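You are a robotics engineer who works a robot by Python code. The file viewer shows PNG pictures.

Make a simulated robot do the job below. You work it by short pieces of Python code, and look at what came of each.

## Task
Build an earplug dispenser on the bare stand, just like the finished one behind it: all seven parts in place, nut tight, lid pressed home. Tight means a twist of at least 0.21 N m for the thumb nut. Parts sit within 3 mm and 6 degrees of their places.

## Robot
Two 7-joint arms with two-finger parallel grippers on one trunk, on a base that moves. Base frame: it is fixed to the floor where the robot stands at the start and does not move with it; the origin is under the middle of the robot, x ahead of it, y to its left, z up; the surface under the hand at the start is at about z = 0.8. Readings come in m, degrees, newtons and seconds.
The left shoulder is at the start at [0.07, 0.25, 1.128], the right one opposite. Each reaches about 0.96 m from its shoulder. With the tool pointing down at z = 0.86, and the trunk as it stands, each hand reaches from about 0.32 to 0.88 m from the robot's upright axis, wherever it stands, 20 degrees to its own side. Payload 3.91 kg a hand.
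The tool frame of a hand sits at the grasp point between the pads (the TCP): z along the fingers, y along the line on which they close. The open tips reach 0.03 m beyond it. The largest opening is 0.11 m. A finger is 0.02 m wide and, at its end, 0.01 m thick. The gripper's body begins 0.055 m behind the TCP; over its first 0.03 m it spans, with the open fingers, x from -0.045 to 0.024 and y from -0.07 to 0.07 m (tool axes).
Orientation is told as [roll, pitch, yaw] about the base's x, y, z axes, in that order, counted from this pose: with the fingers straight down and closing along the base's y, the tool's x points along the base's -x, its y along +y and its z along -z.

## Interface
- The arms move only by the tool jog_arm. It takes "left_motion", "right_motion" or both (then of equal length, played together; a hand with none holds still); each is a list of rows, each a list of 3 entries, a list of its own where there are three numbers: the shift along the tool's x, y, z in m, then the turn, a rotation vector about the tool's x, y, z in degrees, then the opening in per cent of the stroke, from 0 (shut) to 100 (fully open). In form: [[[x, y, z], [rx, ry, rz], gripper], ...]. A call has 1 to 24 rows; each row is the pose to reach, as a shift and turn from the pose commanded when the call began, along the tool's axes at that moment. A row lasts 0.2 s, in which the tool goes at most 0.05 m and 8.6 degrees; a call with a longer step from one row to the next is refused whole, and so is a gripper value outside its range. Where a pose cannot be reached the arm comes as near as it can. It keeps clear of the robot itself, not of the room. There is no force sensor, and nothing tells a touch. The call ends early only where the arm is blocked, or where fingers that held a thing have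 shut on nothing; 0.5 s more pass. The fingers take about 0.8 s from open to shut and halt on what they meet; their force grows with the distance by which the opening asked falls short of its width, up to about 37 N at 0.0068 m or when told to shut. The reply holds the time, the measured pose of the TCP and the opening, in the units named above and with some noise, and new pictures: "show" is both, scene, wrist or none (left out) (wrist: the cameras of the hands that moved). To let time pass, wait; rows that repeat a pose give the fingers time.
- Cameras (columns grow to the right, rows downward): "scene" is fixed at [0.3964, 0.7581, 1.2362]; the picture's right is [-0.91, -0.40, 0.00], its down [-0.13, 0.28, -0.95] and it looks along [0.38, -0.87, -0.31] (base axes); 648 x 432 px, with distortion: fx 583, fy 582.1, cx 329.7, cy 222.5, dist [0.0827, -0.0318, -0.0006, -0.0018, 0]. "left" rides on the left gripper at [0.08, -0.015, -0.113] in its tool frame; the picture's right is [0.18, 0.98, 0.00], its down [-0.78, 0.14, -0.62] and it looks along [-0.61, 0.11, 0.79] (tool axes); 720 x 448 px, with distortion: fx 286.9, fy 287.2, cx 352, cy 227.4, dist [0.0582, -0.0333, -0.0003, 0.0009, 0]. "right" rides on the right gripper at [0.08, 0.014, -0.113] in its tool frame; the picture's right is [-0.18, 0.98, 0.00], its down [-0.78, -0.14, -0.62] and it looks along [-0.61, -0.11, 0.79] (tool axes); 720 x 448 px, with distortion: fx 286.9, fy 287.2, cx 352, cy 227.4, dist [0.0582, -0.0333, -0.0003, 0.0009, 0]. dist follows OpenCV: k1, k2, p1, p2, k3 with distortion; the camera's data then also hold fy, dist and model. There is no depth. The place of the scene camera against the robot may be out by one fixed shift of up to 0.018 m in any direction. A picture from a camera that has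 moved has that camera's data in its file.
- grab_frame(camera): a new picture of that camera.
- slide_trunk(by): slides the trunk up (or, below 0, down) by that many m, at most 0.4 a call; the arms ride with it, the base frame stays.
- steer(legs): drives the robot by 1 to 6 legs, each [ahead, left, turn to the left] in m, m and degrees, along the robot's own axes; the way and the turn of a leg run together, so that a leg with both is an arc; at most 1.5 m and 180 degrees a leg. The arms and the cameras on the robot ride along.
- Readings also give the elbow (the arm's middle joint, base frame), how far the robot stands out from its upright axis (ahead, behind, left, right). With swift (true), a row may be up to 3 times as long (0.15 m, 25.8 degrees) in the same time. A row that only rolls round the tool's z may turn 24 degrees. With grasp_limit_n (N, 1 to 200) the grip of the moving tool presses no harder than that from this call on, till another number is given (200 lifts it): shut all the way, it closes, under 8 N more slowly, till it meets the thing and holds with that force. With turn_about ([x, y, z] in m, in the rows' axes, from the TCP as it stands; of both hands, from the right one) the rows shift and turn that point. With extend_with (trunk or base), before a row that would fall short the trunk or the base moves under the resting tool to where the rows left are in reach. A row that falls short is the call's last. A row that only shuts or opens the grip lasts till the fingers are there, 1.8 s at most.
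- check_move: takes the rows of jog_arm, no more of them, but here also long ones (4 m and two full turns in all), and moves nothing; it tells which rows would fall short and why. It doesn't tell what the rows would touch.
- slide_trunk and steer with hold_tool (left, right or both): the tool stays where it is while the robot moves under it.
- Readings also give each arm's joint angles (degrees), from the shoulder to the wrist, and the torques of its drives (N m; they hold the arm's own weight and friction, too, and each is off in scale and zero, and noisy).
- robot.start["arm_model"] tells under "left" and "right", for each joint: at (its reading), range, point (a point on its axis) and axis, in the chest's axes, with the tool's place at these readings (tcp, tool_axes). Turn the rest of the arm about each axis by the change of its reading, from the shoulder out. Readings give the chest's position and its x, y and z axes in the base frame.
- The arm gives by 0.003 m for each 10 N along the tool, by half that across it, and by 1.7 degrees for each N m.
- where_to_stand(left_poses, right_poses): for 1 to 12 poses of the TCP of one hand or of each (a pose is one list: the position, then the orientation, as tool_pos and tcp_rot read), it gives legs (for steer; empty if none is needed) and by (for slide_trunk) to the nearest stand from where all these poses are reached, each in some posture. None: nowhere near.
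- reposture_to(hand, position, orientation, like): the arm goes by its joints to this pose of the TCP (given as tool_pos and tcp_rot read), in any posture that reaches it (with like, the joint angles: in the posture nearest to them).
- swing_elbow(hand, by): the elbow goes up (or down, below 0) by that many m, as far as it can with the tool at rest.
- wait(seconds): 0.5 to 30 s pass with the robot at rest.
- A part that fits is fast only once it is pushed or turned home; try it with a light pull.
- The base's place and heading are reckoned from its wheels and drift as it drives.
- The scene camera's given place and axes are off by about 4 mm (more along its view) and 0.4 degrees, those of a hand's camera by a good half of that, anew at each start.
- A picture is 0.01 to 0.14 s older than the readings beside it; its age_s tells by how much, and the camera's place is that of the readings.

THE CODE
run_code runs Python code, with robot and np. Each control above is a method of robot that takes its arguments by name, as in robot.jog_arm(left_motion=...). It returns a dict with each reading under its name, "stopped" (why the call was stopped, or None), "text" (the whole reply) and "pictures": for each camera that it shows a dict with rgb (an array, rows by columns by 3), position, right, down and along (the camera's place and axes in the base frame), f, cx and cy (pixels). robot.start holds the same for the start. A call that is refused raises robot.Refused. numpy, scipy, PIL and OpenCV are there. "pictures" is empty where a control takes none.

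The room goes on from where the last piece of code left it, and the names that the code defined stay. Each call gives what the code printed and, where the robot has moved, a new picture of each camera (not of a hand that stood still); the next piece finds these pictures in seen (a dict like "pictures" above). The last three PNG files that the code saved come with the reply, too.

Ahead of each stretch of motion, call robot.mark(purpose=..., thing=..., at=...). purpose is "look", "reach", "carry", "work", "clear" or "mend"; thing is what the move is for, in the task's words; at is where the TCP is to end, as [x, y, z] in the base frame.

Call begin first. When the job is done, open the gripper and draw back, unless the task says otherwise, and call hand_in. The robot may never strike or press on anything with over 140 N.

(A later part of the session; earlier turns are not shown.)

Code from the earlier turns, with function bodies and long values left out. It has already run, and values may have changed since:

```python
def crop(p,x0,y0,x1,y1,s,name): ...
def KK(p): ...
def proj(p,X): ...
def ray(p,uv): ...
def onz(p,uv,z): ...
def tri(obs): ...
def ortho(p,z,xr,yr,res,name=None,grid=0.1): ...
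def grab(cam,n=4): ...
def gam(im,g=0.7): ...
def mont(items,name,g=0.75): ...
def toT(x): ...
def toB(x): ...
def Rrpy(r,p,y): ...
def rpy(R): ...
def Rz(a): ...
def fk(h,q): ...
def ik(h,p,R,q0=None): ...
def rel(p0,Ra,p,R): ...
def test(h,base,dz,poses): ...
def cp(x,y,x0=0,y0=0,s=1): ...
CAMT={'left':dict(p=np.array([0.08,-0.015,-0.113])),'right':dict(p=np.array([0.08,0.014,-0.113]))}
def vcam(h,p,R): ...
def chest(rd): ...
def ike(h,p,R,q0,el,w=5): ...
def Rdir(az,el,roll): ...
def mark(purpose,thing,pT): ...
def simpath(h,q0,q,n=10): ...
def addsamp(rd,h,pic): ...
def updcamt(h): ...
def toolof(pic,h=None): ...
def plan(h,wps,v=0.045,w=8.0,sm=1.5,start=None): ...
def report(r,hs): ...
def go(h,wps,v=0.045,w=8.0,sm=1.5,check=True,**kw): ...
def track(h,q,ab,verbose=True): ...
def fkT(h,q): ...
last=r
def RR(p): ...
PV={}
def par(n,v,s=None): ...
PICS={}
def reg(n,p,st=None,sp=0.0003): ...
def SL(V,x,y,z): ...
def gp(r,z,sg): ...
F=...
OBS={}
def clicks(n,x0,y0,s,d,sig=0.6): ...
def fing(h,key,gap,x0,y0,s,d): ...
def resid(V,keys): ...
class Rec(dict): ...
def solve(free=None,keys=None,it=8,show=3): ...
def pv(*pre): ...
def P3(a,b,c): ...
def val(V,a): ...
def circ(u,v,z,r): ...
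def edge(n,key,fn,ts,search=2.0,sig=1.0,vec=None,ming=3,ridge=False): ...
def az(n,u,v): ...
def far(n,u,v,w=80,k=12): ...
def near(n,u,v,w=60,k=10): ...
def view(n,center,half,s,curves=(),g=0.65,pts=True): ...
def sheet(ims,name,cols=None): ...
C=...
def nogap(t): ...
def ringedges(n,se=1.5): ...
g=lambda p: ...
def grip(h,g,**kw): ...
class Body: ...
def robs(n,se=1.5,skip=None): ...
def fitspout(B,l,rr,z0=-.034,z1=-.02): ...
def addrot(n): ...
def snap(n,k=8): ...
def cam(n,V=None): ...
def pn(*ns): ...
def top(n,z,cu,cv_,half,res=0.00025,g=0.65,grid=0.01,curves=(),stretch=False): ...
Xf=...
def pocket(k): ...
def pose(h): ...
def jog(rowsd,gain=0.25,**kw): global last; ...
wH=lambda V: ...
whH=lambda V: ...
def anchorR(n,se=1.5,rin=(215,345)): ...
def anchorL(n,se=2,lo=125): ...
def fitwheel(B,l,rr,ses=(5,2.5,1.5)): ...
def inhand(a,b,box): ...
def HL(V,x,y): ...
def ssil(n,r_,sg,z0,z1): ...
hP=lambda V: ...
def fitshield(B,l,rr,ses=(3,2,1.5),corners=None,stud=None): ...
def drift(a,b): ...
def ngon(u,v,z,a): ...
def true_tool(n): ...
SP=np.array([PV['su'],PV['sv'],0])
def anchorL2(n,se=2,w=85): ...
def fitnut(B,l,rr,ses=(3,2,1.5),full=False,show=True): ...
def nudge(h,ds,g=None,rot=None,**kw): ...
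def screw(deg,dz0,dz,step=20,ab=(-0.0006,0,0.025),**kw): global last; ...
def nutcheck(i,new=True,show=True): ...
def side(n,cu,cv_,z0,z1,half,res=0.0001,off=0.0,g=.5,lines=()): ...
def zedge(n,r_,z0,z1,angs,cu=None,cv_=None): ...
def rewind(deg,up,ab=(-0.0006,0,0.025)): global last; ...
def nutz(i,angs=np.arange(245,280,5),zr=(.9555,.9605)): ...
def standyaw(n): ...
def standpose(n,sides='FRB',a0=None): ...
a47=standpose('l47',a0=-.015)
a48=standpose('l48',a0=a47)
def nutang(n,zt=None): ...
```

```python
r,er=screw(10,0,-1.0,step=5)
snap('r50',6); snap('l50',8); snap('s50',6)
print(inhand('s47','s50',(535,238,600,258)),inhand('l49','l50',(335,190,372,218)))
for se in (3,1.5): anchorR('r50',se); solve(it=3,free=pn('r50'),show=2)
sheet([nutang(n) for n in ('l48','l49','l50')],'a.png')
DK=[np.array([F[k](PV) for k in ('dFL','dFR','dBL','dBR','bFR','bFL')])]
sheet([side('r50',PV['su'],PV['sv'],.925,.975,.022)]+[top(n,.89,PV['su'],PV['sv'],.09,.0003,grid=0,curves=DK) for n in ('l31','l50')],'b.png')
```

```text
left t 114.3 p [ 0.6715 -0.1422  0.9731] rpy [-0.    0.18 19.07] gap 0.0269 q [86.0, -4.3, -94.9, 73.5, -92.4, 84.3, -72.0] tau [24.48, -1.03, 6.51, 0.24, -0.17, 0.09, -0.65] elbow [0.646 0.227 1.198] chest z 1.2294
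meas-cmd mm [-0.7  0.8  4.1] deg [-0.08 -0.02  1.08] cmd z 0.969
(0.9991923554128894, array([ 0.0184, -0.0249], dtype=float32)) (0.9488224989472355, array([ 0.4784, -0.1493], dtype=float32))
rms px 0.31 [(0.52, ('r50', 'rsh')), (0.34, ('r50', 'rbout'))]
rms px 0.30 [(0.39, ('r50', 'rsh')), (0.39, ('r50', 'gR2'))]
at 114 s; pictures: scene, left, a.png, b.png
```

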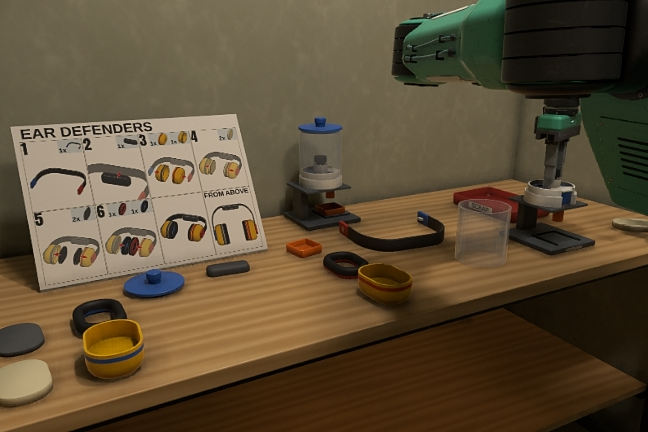

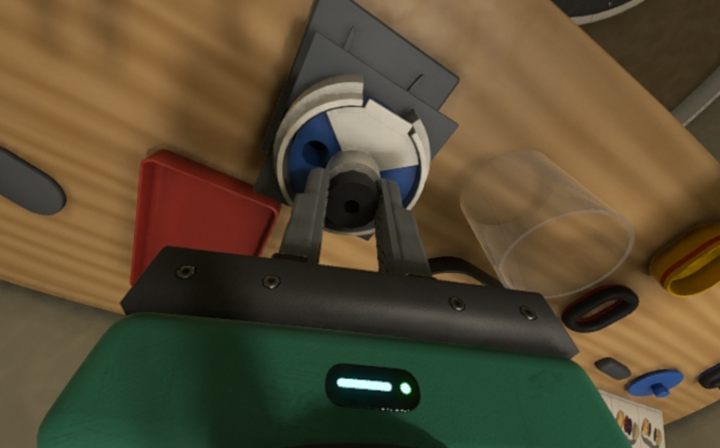

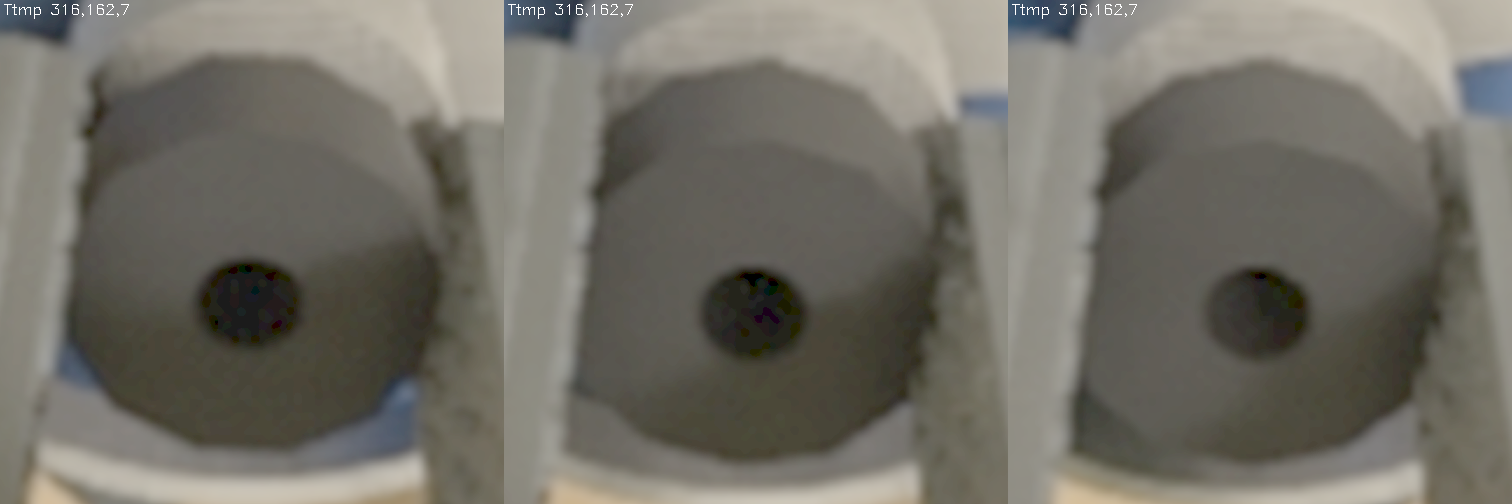

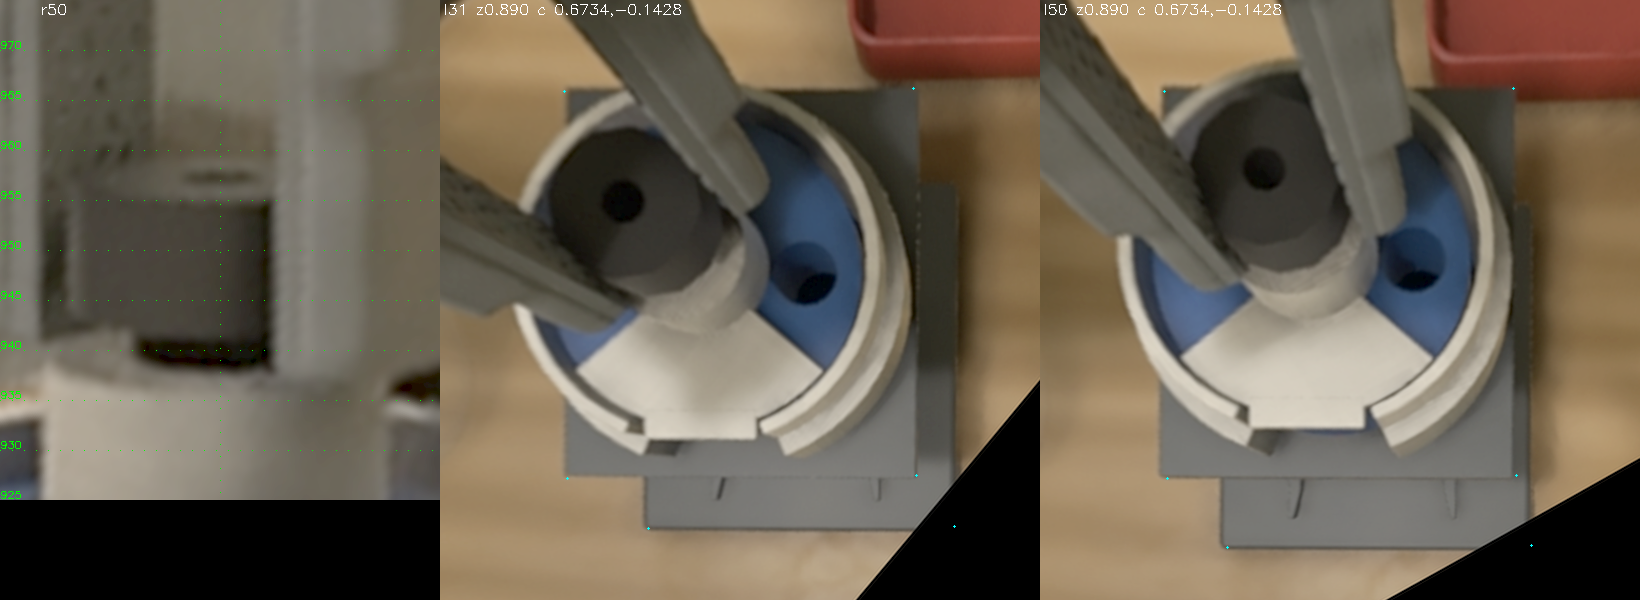

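```python
sheet([top(n,.842,.67,.31,.11,.0005,grid=0.02) for n in ('l8','l1','s3')],'a.png')
def traypose(c,yaw,zb,th=40):
    Q=Rz(yaw); t=np.radians(th); d=np.array([np.sin(t),0,-np.cos(t)]); e=np.array([np.cos(t),0,np.sin(t)])
    return np.array([c[0],c[1],zb])+Q@(np.array([-.017,0,.0055])+.01*e-.03*d),Rrpy(0,-th,yaw)
Tp,TR=traypose((.8585,.3445),11.6,.800); Tq,TQ=traypose((PV['su']-.026,PV['sv']),0.3,.8115)
print(Tp,Tp+TR@CAMT['left']['p'],Tq,Tq+TQ@CAMT['left']['p'])
p,R=pose('left'); cpos,cR=chest(last)
way=[(p+[0,0,.05],R),(Tp+[0,0,.12],TR),(Tp,TR),(Tp+[0,0,.14],TR),(np.array([.54,.1,.99]),TQ),(Tq+[-.065,0,.13],TQ),(Tq+[-.065,0,.01],TQ),(Tq,TQ)]
print(robot.check_move(left_motion=[rel(p,R,a,b)+[50] for a,b in way])['text'])
o=track('left',last['left_joint angles'],way)
# tray's place on the finished model
sheet([top(n,.8285,Xf[0],Xf[1],.09,.0004,grid=0.01) for n in ('s3','r6','l7')],'b.png')
sheet([top(n,.89,Xf[0],Xf[1],.09,.0004,grid=0.01) for n in ('s3','r6','l7')],'c.png')
```

```text
[0.8305 0.3387 0.8349] [0.7017 0.2974 0.87  ] [ 0.6188 -0.1429  0.8464] [ 0.4845 -0.1582  0.8815]
every row is in reach
   [ 0.6722 -0.1429  1.019 ] [ 89.  -4. -92.  74. -90.  88. -73.] [0.644 0.226 1.225] [ 0.673 -0.143  1.209]
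   [0.8305 0.3387 0.9549] [  93.   56. -115.  111. -140.   67.  -85.] [0.556 0.622 1.236] [0.711 0.314 1.1  ]
   [0.8305 0.3387 0.8349] [  81.   51. -118.  102. -152.   60.  -75.] [0.575 0.595 1.181] [0.711 0.314 0.98 ]
   [0.8305 0.3387 0.9749] [  95.   57. -114.  112. -138.   68.  -86.] [0.553 0.626 1.244] [0.711 0.314 1.12 ]
   [0.54 0.1  0.99] [  86.   17. -107.  139. -135.  109.  -48.] [0.661 0.372 1.198] [0.418 0.099 1.136]
   [ 0.5538 -0.1429  0.9764] [  83.  -13. -102.   99. -131.  104.  -57.] [0.618 0.171 1.182] [ 0.432 -0.143  1.122]
   [ 0.5538 -0.1429  0.8564] [  74.  -14. -113.   91. -139.   95.  -54.] [0.601 0.165 1.119] [ 0.432 -0.143  1.002]
   [ 0.6188 -0.1429  0.8464] [  75.  -12. -113.   85. -140.   88.  -60.] [0.612 0.183 1.125] [ 0.497 -0.143  0.992]
at 114 s; pictures: scene, a.png, b.png, c.png
```

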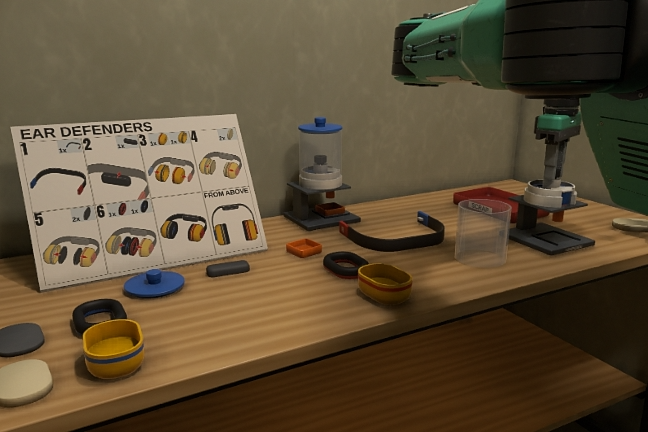

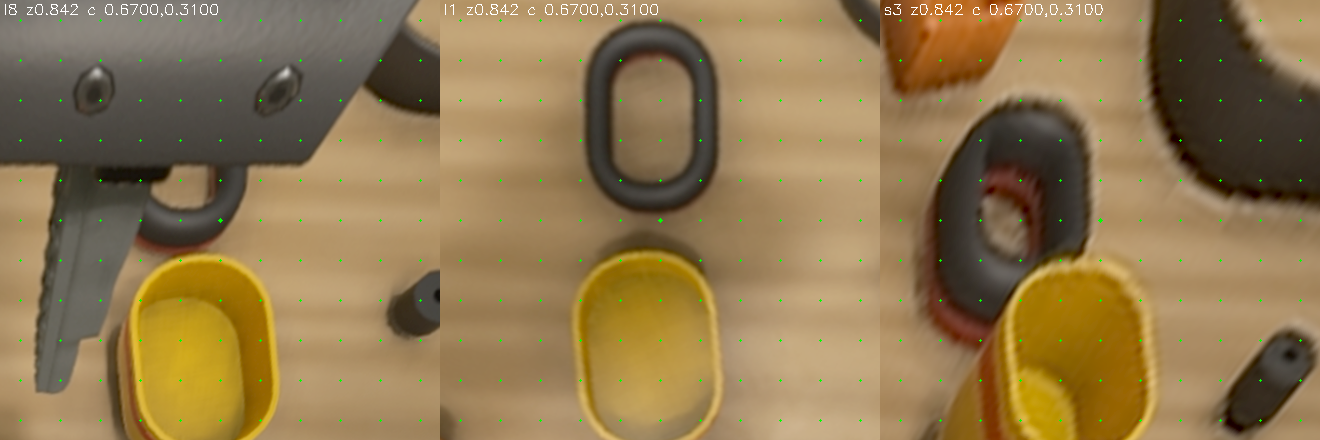

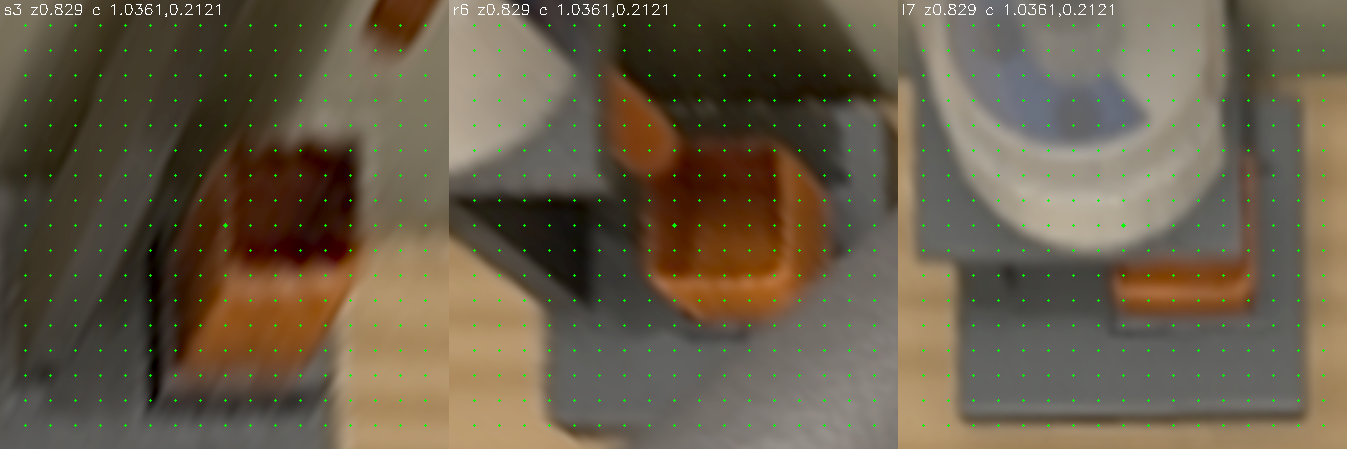

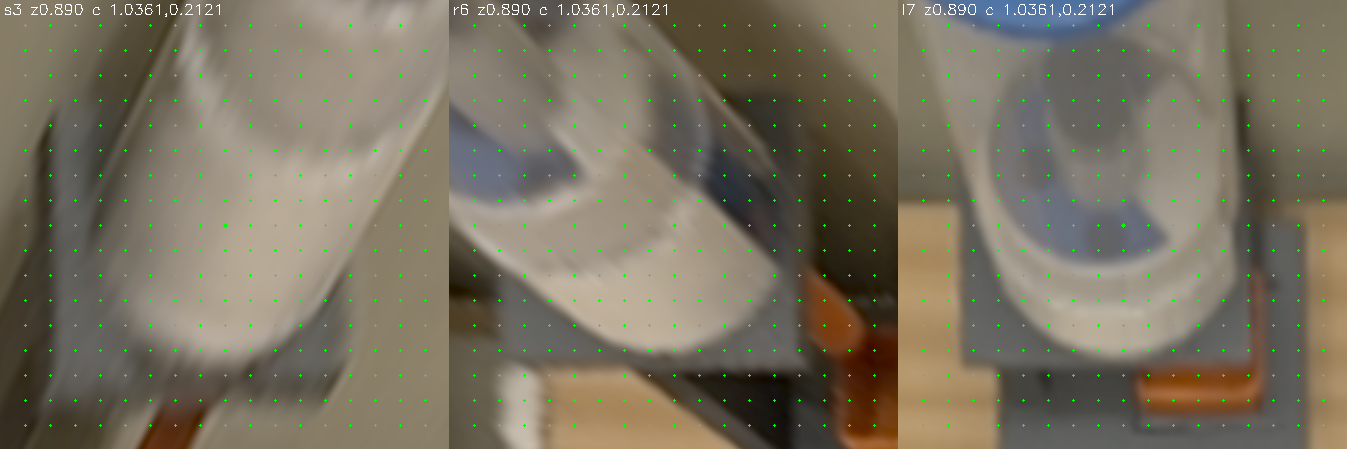

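```python
mark('clear','the thumb nut',SP+[0,0,1.02])
r=jog({'left':[[[0,0,-0.0035],[0,0,-1],0],[[0,0,-0.0035],[0,0,-1],40]]},gain=0)
p,R=pose('left')
mark('reach','the tray',Tp)
r=go('left',[(p+[0,0,0.04],None,None,0.025),(p+[0.01,0.03,0.055],None,45),(Tp+[-0.02,-0.02,0.11],TR,66),(Tp+[-0.008,-0.002,0.035],TR,66,0.035),(Tp,TR,66,0.016)])
snap('l51');snap('r51');snap('s51')
par('yu',.8585);par('yv',.3445);par('ya',np.radians(11.6));par('yz',.8165);par('yh',.027)
def sq(u,v,z,a,h):
    def f(V,t):
        k=np.floor(t/90); s=(t-90*k)/45-1; th=val(V,a)+k*np.pi/2; hh=val(V,h)
        return np.stack([val(V,u)+hh*(np.cos(th)-s*np.sin(th)),val(V,v)+hh*(np.sin(th)+s*np.cos(th)),val(V,z)+0*t],-1)
    return f
C['ytop']=sq('yu','yv','yz','ya','yh'); C['ybot']=sq('yu','yv','ztab','ya','yh')
sheet([view('l51',('yu','yv',.81),(100,70),5,[C['ytop'],C['ybot']]),view('r51',('su','sv',.93),(80,70),5,[])],'a.png')
```

```text
left t 114.9 p [ 0.6718 -0.1425  0.9731] rpy [ 0.07  0.21 18.95] gap 0.0437 q [86.0, -4.2, -94.9, 73.6, -92.4, 84.4, -72.1] tau [26.96, 0.64, 8.92, 0.49, -0.03, 0.29, -0.19] elbow [0.646 0.227 1.198] chest z 1.2299
meas-cmd mm [-0.5  0.5  0.6] deg [-0.02  0.04 -0.05]
left t 119.8 p [0.8302 0.3385 0.8337] rpy [  0.27 -39.8   11.29] gap 0.073 q [80.9, 51.5, -116.8, 103.1, -151.8, 60.2, -75.7] tau [20.81, 3.5, 8.25, 1.49, -0.65, 0.33, -0.06] elbow [0.576 0.596 1.177] chest z 1.2272
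meas-cmd mm [-0.3 -0.2 -1.2] deg [ 0.16  0.24 -0.14]
at 120 s; pictures: scene, left, a.png
```

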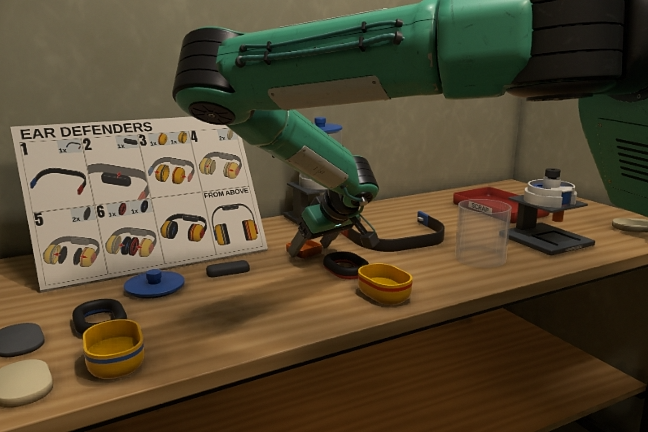

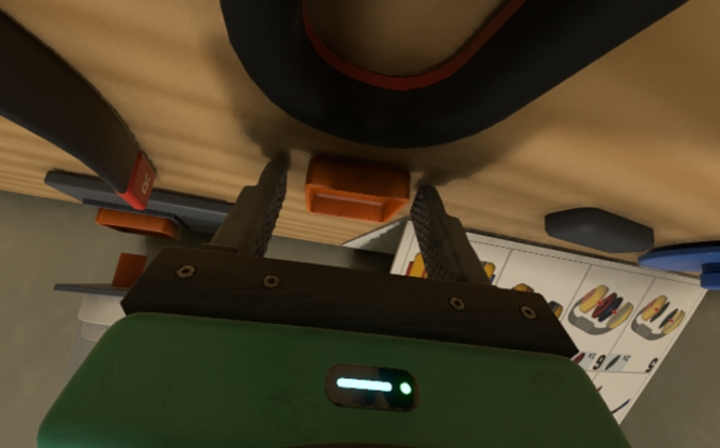

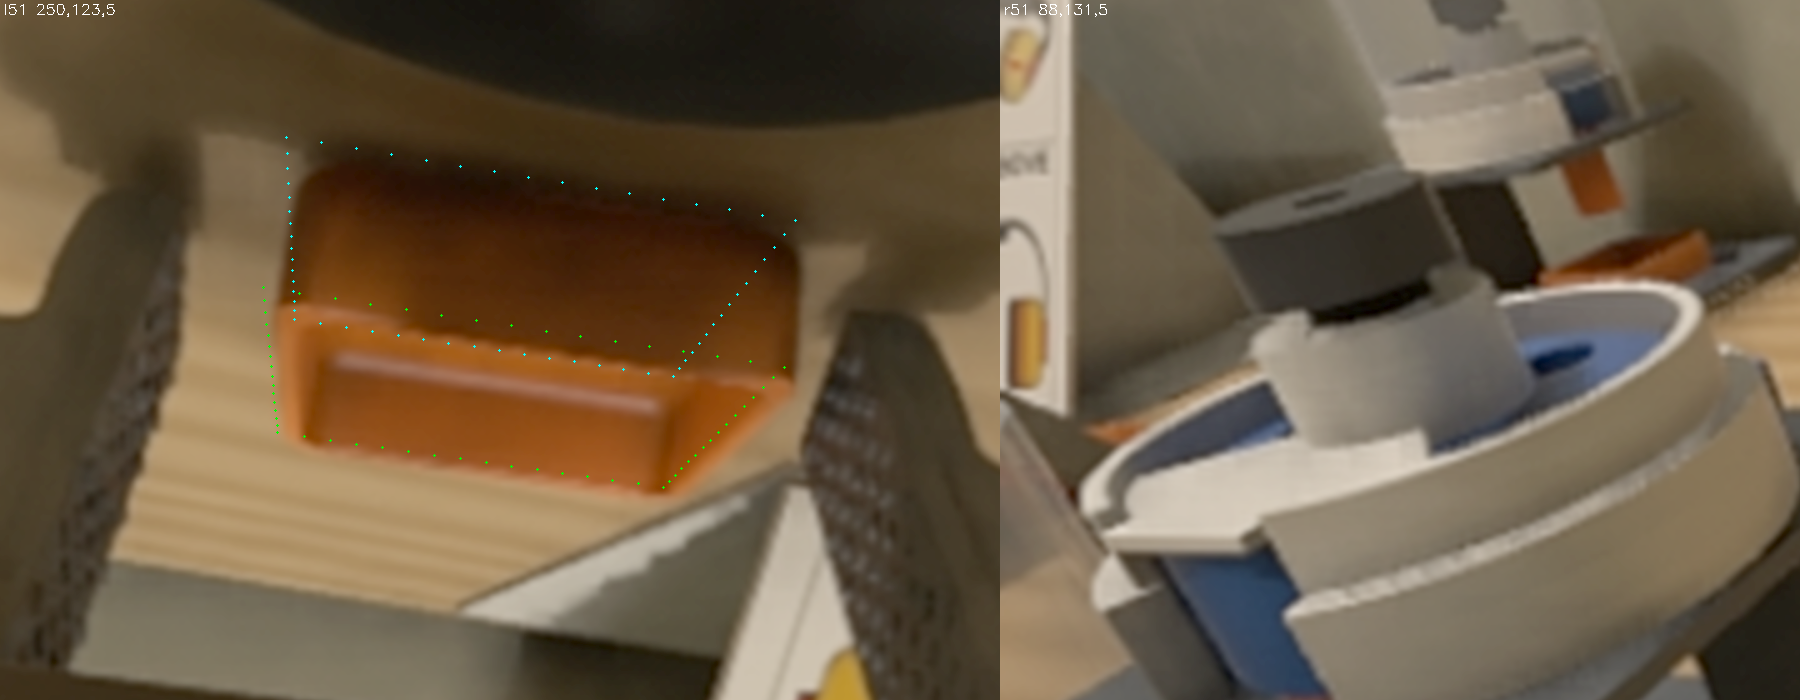

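```python
sd=lambda k:90*k+np.linspace(12,78,7)
par('yw',.002); C['ymid']=sq('yu','yv','yz','ya',lambda V:V['yh']-.001)
for se in (4,2,1.5):
    for n,ks in (('l51',(0,1,3)),('l7',(0,1)),('l2',(0,1,3)),('l3',(0,1,3)),('l11',(0,1)),('l17',(0,1)),('r4',(0,1)),('s3',(0,3))):
        edge(n,'ytop',C['ytop'],np.concatenate([sd(k) for k in ks]),se if n=='l51' else 2,vec=(0.3,-1,-1))
    edge('l51','yfront',C['ytop'],sd(2),se,vec=(1,0,0)); solve(it=2)
pv('y*','l51*')
pt,Rt=true_tool('l51'); corner=pt+Rt@[.01,0,.03]; off=Rz(np.degrees(PV['ya'])).T@(corner-[PV['yu'],PV['yv'],PV['ztab']]); print('tip corner in tray frame',off*1e3,np.degrees(PV['ya']))
sheet([view('l51',('yu','yv',.81),(80,55),6,[C['ytop'],C['ybot']]),view('l7',('yu','yv',.81),30,10,[C['ytop'],C['ybot']])],'a.png')
```

```text
rms px 0.30 [(1.92, ('s3', 'ytop')), (1.41, ('l1', 'whub')), (1.29, ('r1', 'dFL'))]
rms px 0.30 [(1.42, ('l1', 'whub')), (1.3, ('r1', 'dFL')), (1.27, ('r0', 'dBL'))]
rms px 0.30 [(1.42, ('l1', 'whub')), (1.3, ('r1', 'dFL')), (1.28, ('r4', 'ytop'))]
l51_0=0.0(0.6)  l51_1=-0.2(0.5)  l51_2=-0.2(0.6)  l51_r0=-0.3(1.3)  l51_r1=0.2(1.3)  l51_r2=0.0(1.3)  yu=862.7(2.1)  yv=342.1(0.7)  ya=186.3(30.3)  yz=819.0(0.9)  yh=25.5(0.5)  yw=2.0(0.0)
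tip corner in tray frame [-21.1099   2.543    3.5614] 10.672823088259968
at 120 s; pictures: a.png
```

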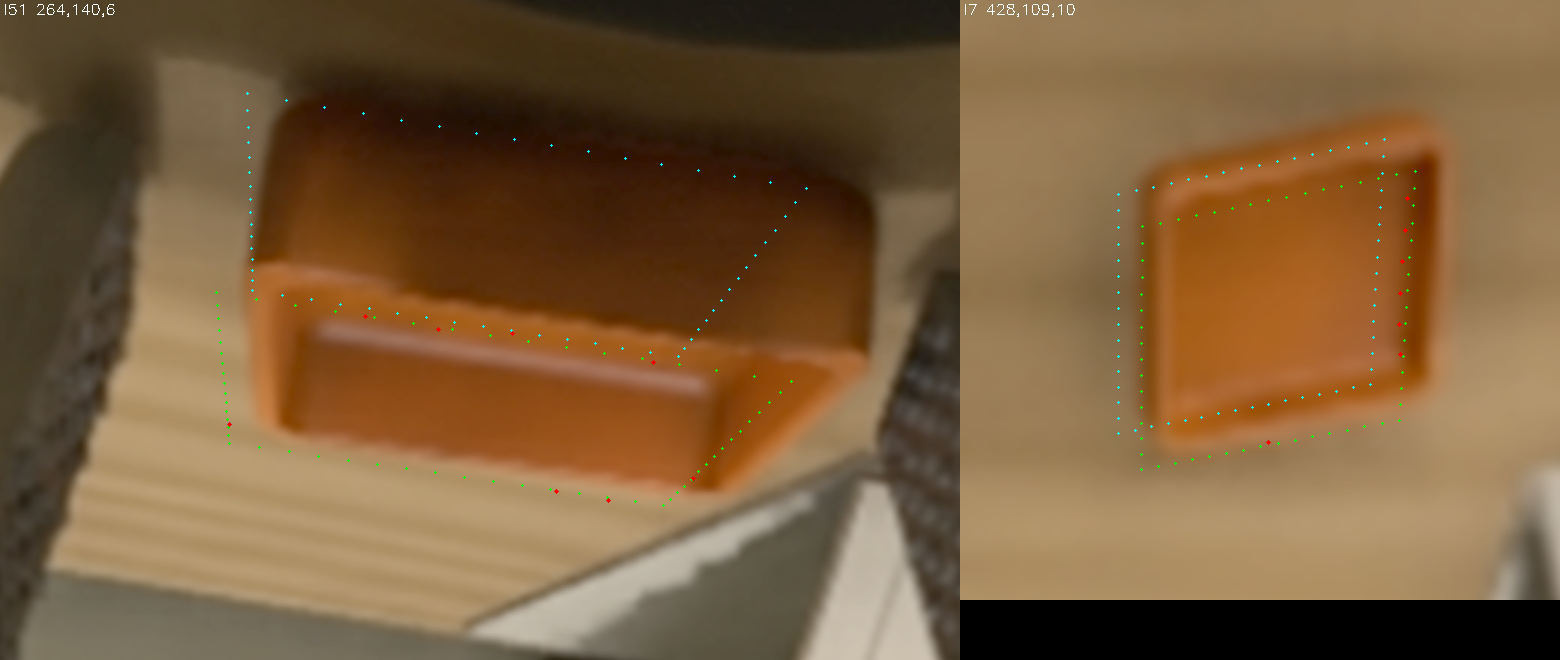

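```python
for k in [k for k in OBS if k[1] in ('ytop','yfront')]: del OBS[k]
PV.update(yu=.8595,yv=.3455,ya=np.radians(11.6),yz=.817,yh=.027)
for se in (4,2,1.5):
    for n,ks in (('l51',(0,1,3)),('l7',(0,1)),('l2',(0,1,3)),('l3',(0,1,3)),('l11',(0,1)),('l17',(0,1)),('r4',(0,1)),('s3',(0,3))):
        edge(n,'ytop',C['ytop'],np.concatenate([sd(k) for k in ks]),se if n=='l51' else 2,vec=(-0.5,1,1))
    edge('l51','yfront',C['ytop'],sd(2),se,vec=(-1,0,0)); solve(it=2)
pv('y*','l51*')
pt,Rt=true_tool('l51'); corner=pt+Rt@[.01,0,.03]; off=Rz(np.degrees(PV['ya'])).T@(corner-[PV['yu'],PV['yv'],PV['ztab']]); print('tip corner in tray frame',off*1e3,np.degrees(PV['ya']))
sheet([view('l51',('yu','yv',.81),(80,55),6,[C['ytop'],C['ybot']]),view('l7',('yu','yv',.81),30,10,[C['ytop'],C['ybot']])],'a.png')
```

```text
rms px 0.30 [(1.41, ('l1', 'whub')), (1.29, ('r1', 'dFL')), (1.27, ('r0', 'dBL'))]
rms px 0.30 [(1.41, ('l1', 'whub')), (1.29, ('r1', 'dFL')), (1.27, ('r0', 'dBL'))]
rms px 0.30 [(1.41, ('l1', 'whub')), (1.29, ('r1', 'dFL')), (1.27, ('r0', 'dBL'))]
l51_0=-0.0(0.6)  l51_1=0.3(0.4)  l51_2=-0.8(0.5)  l51_r0=-0.2(1.2)  l51_r1=-0.2(1.3)  l51_r2=0.1(1.3)  yu=856.6(0.6)  yv=345.4(0.4)  ya=200.6(10.5)  yz=818.1(0.6)  yh=26.5(0.2)  yw=2.0(0.0)
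tip corner in tray frame [-15.7174  -1.066    2.8095] 11.4948165685785
at 120 s; pictures: a.png
```

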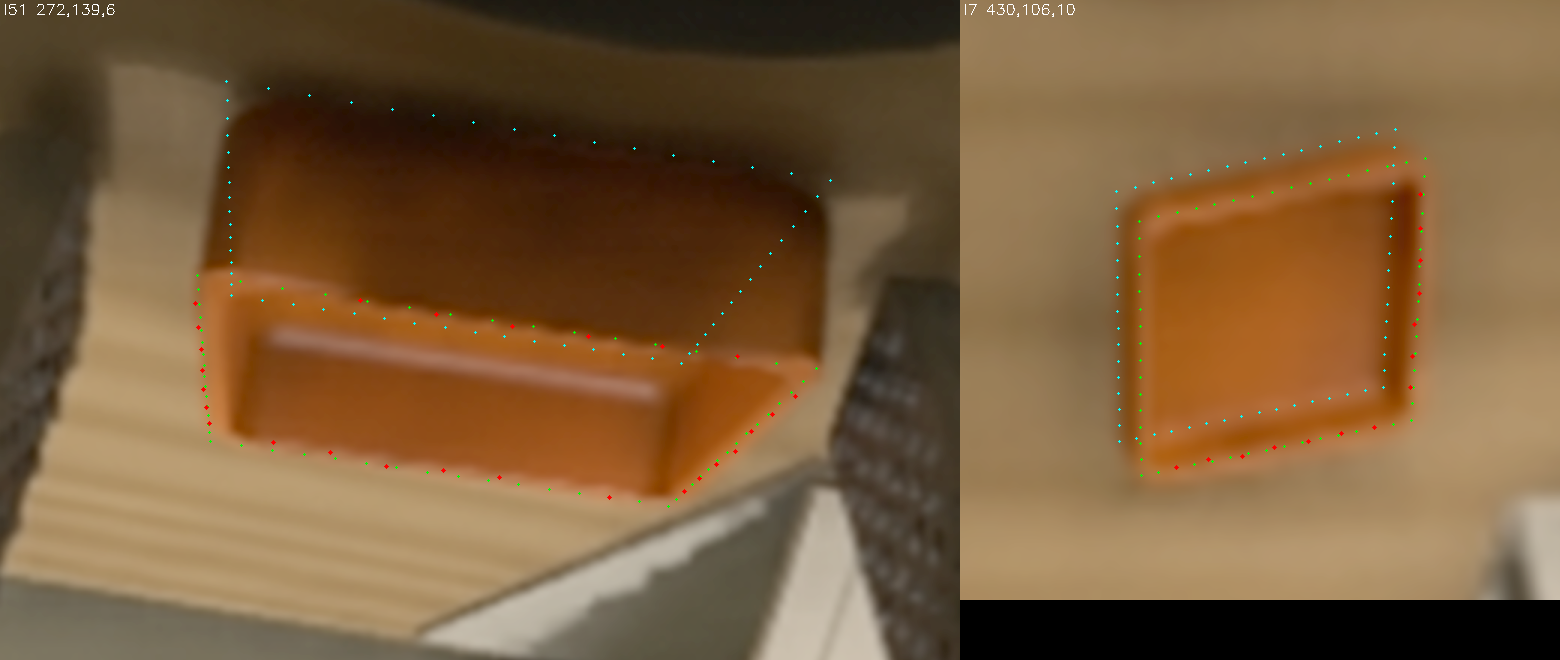

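```python
dd=Rz(11.5)@np.array([-1.3,1.0,4.3])
r=nudge('left',[dd*.6,dd])
r=grip('left',0,grasp_limit_n=22)
assert 0.047<r['left_finger_gap']<0.056
snap('l52')
p,R=pose('left')
mark('carry','the tray',Tq)
pre=Tq+[-0.066,0,0.012]
r=go('left',[(p+[0,0,0.03],None,None,0.025),(p+[-0.02,-0.02,0.14],None,None),((0.58,0.0,0.985),TQ,None),(pre+[0,0.005,0.115],TQ,None),(pre+[0,0,0.02],TQ,None,0.035),(pre+[0.012,0,0],TQ,None,0.02),(pre+[0.03,0,-0.003],TQ,None,0.015)])
snap('l53');snap('s53')
pt,Rt=true_tool('l52'); yin=Rt.T@(np.array([PV['yu'],PV['yv'],PV['yz']])-pt); print('tray top centre in tool',yin)
pt,Rt=true_tool('l53'); Y=pt+Rt@yin; print('tray rel stand',(Y-[PV['su'],PV['sv'],PV['zb']])*1e3)
for k,v_ in zip('uvz',Y): par('Y53'+k,v_,.002)
par('Y53a',0.005,.02); Ysq=sq('Y53u','Y53v','Y53z','Y53a','yh')
def seg(a,b,k=25): return np.linspace(a,b,k)
def standlines():
    V=PV; L=lambda *a:SL(V,*a)
    return [np.vstack([seg(L(V['bxf'],-V['bw'],V['zb']),L(V['bxf'],V['bw'],V['zb'])),seg(L(V['bxf'],V['bw'],V['zb']),L(V['bxb'],V['bw'],V['zb'])),seg(L(V['bxf'],-V['bw'],V['zb']),L(V['bxb'],-V['bw'],V['zb'])),seg(L(-.05,.029,V['zb']+.003),L(.003,.029,V['zb']+.003),10),seg(L(-.05,-.029,V['zb']+.003),L(.003,-.029,V['zb']+.003),10)])]
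sheet([view('l53',(355,195),(170,85),5,[Ysq]+standlines(),g=.55)],'a.png')
sheet([view('l52',(355,195),(80,55),6,[C['ytop']]),view('s53',(.63,'sv',.85),(65,55),6,[Ysq]+standlines())],'b.png')
```

```text
left t 120.5 p [0.8276 0.3403 0.839 ] rpy [  0.06 -39.75  11.45] gap 0.073 q [81.3, 51.9, -116.7, 103.8, -151.5, 60.6, -76.0] tau [21.65, 3.65, 8.57, 1.04, -0.66, 0.36, -0.1] elbow [0.575 0.6   1.181] chest z 1.2272
meas-cmd mm [-1.3  0.9  0.1] deg [-0.05  0.2  -0.08]
left t 122.0 p [0.8301 0.3396 0.8391] rpy [ -0.06 -39.86  11.53] gap 0.055 q [81.3, 52.0, -116.6, 103.8, -151.5, 60.4, -76.0] tau [21.09, 3.76, 7.68, 0.72, -0.64, 0.24, -0.1] elbow [0.573 0.6   1.183] chest z 1.2272
meas-cmd mm [ 1.5 -0.   0.1] deg [-0.1   0.02 -0.05]
left t 127.1 p [ 0.5822 -0.1451  0.8567] rpy [ -0.45 -40.54   0.59] gap 0.055 q [79.8, -15.3, -116.6, 89.0, -134.8, 89.3, -52.3] tau [20.59, 0.21, 6.59, 1.06, -0.15, 0.22, -0.2] elbow [0.607 0.159 1.153] chest z 1.2298
meas-cmd mm [-0.6 -2.2  1.3] deg [-0.34 -0.55  0.  ]
tray top centre in tool [-0.0074  0.0004  0.0335]
tray rel stand [-63.519   -2.0158  24.3113]
at 127 s; pictures: scene, left, a.png, b.png
```

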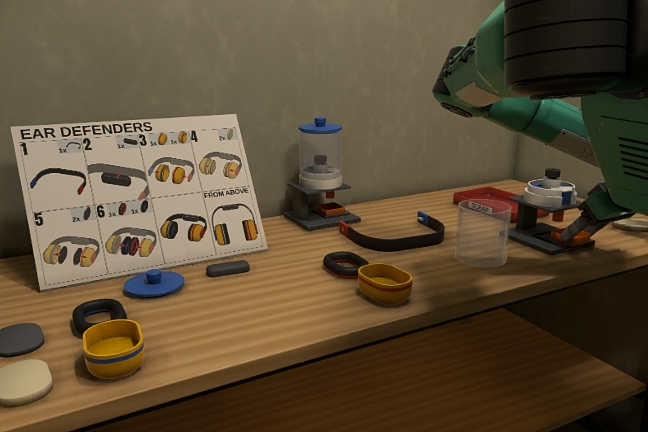

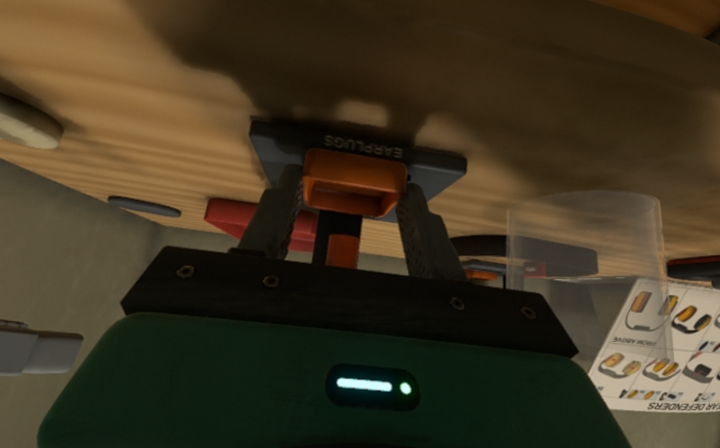

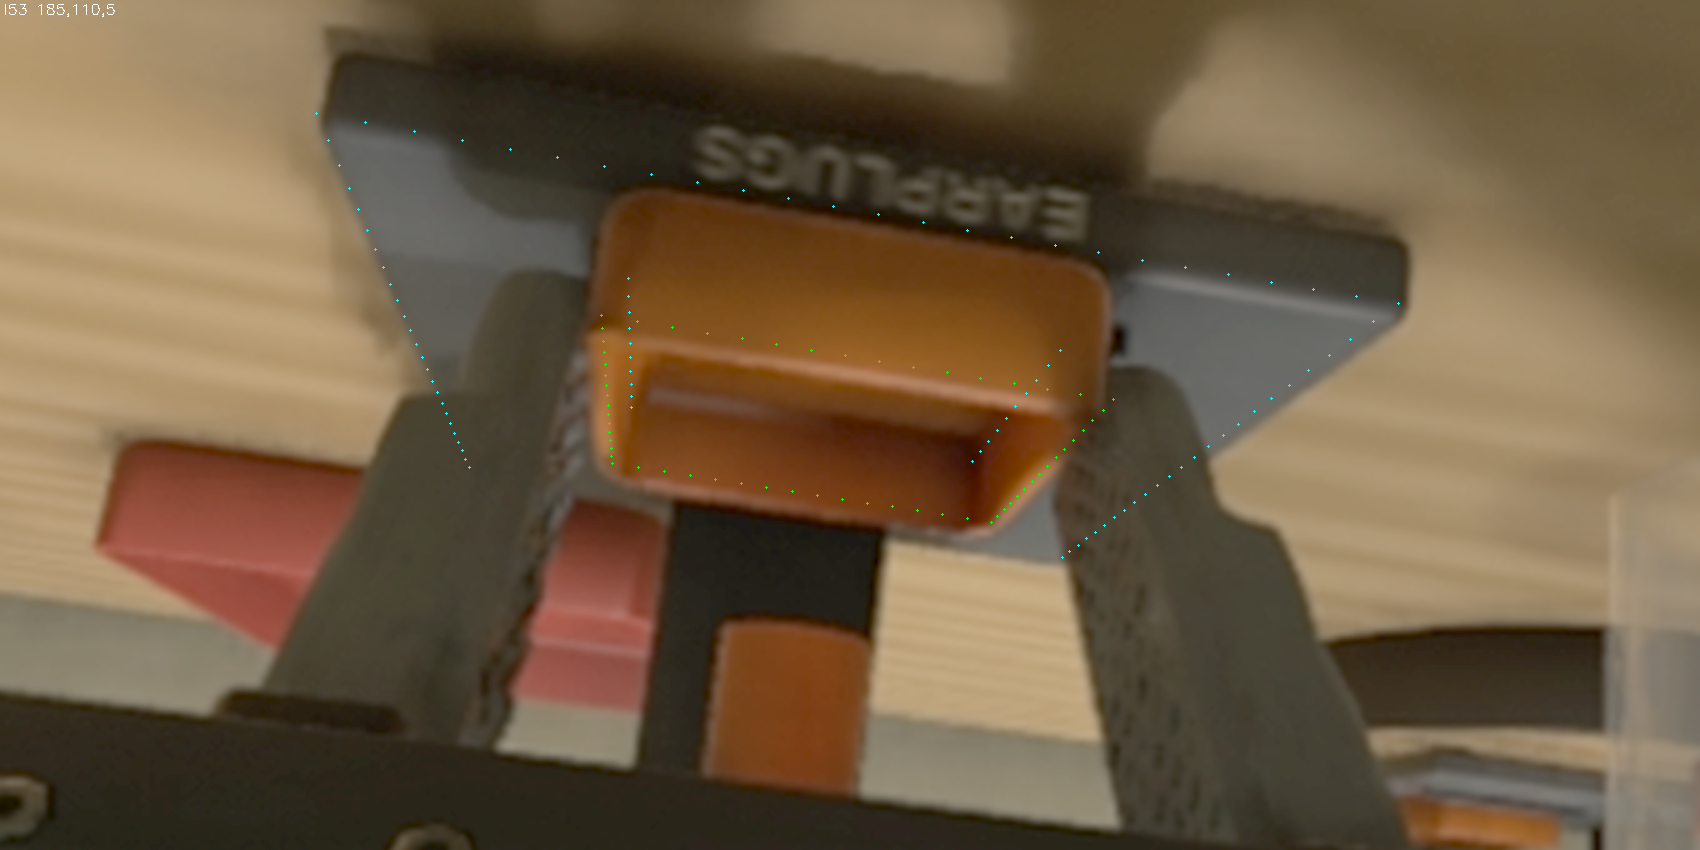

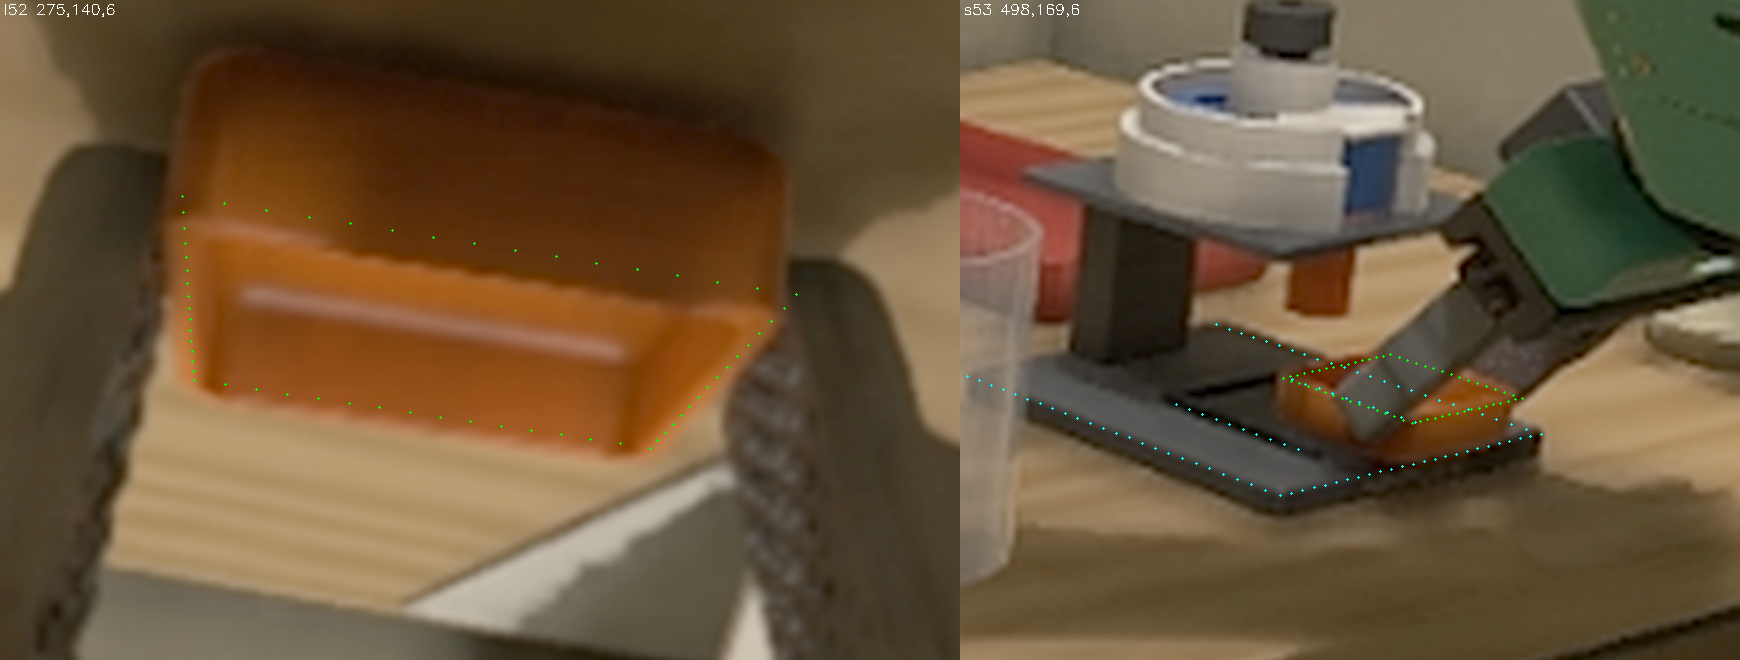

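```python
par('YH',.0278,.0002)
def anchorBase(n,se=3):
    edge(n,'bL',lambda V,t:SL(V,t,V['bw'],V['zb']-.0007),np.linspace(-.068,-.02,10),se); edge(n,'bR',lambda V,t:SL(V,t,-V['bw'],V['zb']-.0007),np.linspace(-.068,-.02,10),se)
    edge(n,'bF',lambda V,t:SL(V,V['bxf']+.0005,t,V['zb']-.0005),np.r_[np.linspace(-.06,-.05,4),np.linspace(.04,.06,6)],se)
    for sg in (1,-1):
        edge(n,f'sp{sg}',lambda V,t,sg=sg:SL(V,V['hx']-.001,sg*V['prb'],t),np.linspace(.857,.866,5),se,sig=1.5)
def fittray(i,p0,ses=(4,2,1.5),sides=(0,1,3)):
    pre=f'Y{i}'; l,s=f'l{i}',f's{i}'
    for k,v_ in zip('uvz',p0): par(pre+k,v_,.003)
    par(pre+'a',0.005,.01); Q=sq(pre+'u',pre+'v',pre+'z',pre+'a','YH'); Qm=sq(pre+'u',pre+'v',pre+'z',pre+'a',lambda V:V['YH']-.0012)
    for se in ses:
        anchorBase(l,min(se,3))
        edge(l,'Yb',Q,sd(0),se); edge(l,'Ys',Q,np.r_[90+np.linspace(10,40,5),270+np.linspace(40,80,6)],se,vec=(-1,0,0)); edge(l,'Yf',Qm,sd(2),se,vec=(1,1,1),ridge=True,ming=1)
        for sg in (1,-1): edge(l,f'Yv{sg}',lambda V,t,sg=sg:np.stack([V[pre+'u']-V['YH']+.004-sg*V['YH']*V[pre+'a']+0*t,V[pre+'v']+sg*V['YH']-.024*V[pre+'a']+0*t,V[pre+'z']-t],-1),np.linspace(.003,.012,6),se)
        edge(s,'Yb',Q,np.r_[sd(0)],min(se,2.5),vec=(-1,0,0),sig=1.5)
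        solve(it=3,free=[pre+k for k in 'uvza']+pn(l),show=2)
    Y=np.array([PV[pre+k] for k in 'uvz']); print('tray rel stand',(Y-F['hole'](PV)+[PV['hx'],0,PV['zd']-PV['zb']])*1e3,'yaw',np.degrees(PV[pre+'a']-PV['sa'])); pv(pre+'*',l+'_0',l+'_1',l+'_2')
    sheet([view(l,(355,195),(125,85),4,[Q]+standlines(),g=.55),view(s,(.64,'sv',.84),(45,35),9,[Q]+standlines())],'a.png'); return Y
Y=fittray(53,Y+[0,-.001,.002])
```

```text
rms px 1.13 [(2.78, ('l53', 'bL')), (2.06, ('l53', 'Yb'))]
rms px 0.77 [(2.64, ('l53', 'bL')), (1.88, ('l53', 'sp1'))]
rms px 0.77 [(2.65, ('l53', 'bL')), (1.88, ('l53', 'sp1'))]
tray rel stand [-61.4372  -2.284   24.3459] yaw 0.2018575119652751
l53_0=-0.3(0.5)  l53_1=0.1(0.3)  l53_2=-1.0(0.3)  Y53u=611.6(0.8)  Y53v=-145.1(0.3)  Y53z=836.0(0.4)  Y53a=10.3(6.5)
at 127 s; pictures: a.png
```

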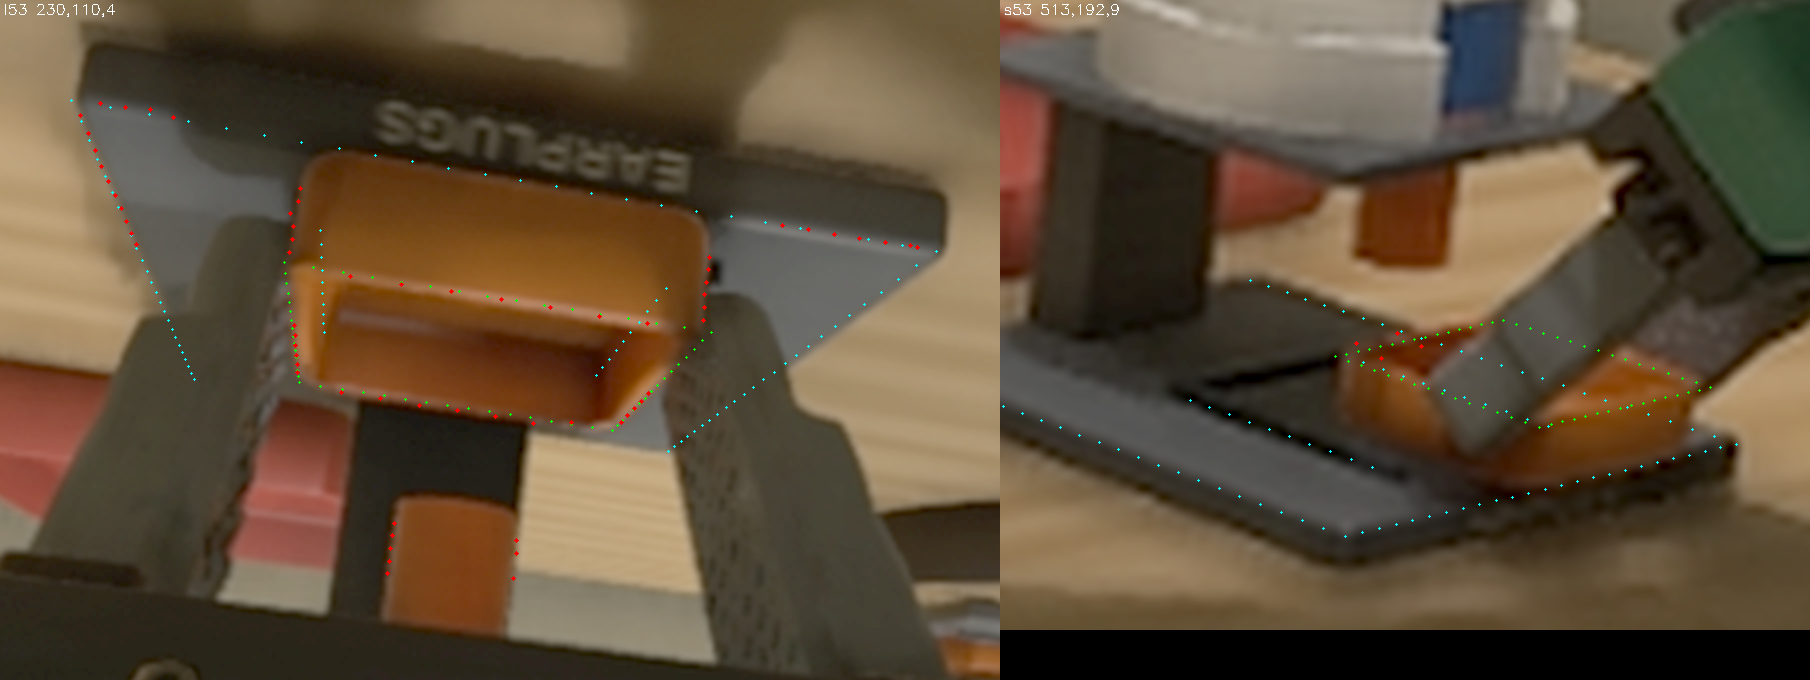

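```python
for k in [k for k in OBS if k[0]=='l53' and k[1] in ('bL',)]: del OBS[k]
r=nudge('left',[(6,.4,-1),(16,.8,-2.5),(26,1.2,-3.3),(32,1.2,-3.5),(34,1.2,-3.5)])
snap('l54');snap('s54')
Y=fittray(54,Y+[.034,.0018,-.0035])
```

```text
left t 128.6 p [ 0.6162 -0.1438  0.857 ] rpy [ -1.11 -40.14   0.86] gap 0.055 q [80.6, -13.3, -116.6, 86.6, -134.8, 85.4, -55.2] tau [19.3, 2.12, 4.97, -0.98, 0.19, 0.35, -0.22] elbow [0.614 0.17  1.16 ] chest z 1.2296
meas-cmd mm [-0.5 -1.6  4.8] deg [-0.76 -0.01 -0.16]
rms px 1.75 [(3.04, ('l54', 'Yb')), (2.8, ('l54', 'Yv1'))]
rms px 1.40 [(2.85, ('l54', 'Yv1')), (2.3, ('l54', 'Yb'))]
rms px 0.71 [(2.33, ('l54', 'Yb')), (1.69, ('l54', 'bR'))]
tray rel stand [-26.6627  -1.8903  18.8516] yaw 0.3476144025081038
l54_0=-0.4(0.5)  l54_1=-0.3(0.3)  l54_2=-1.2(0.3)  Y54u=646.4(0.9)  Y54v=-144.7(0.3)  Y54z=830.5(0.5)  Y54a=12.8(8.4)
at 129 s; pictures: scene, left, a.png
```

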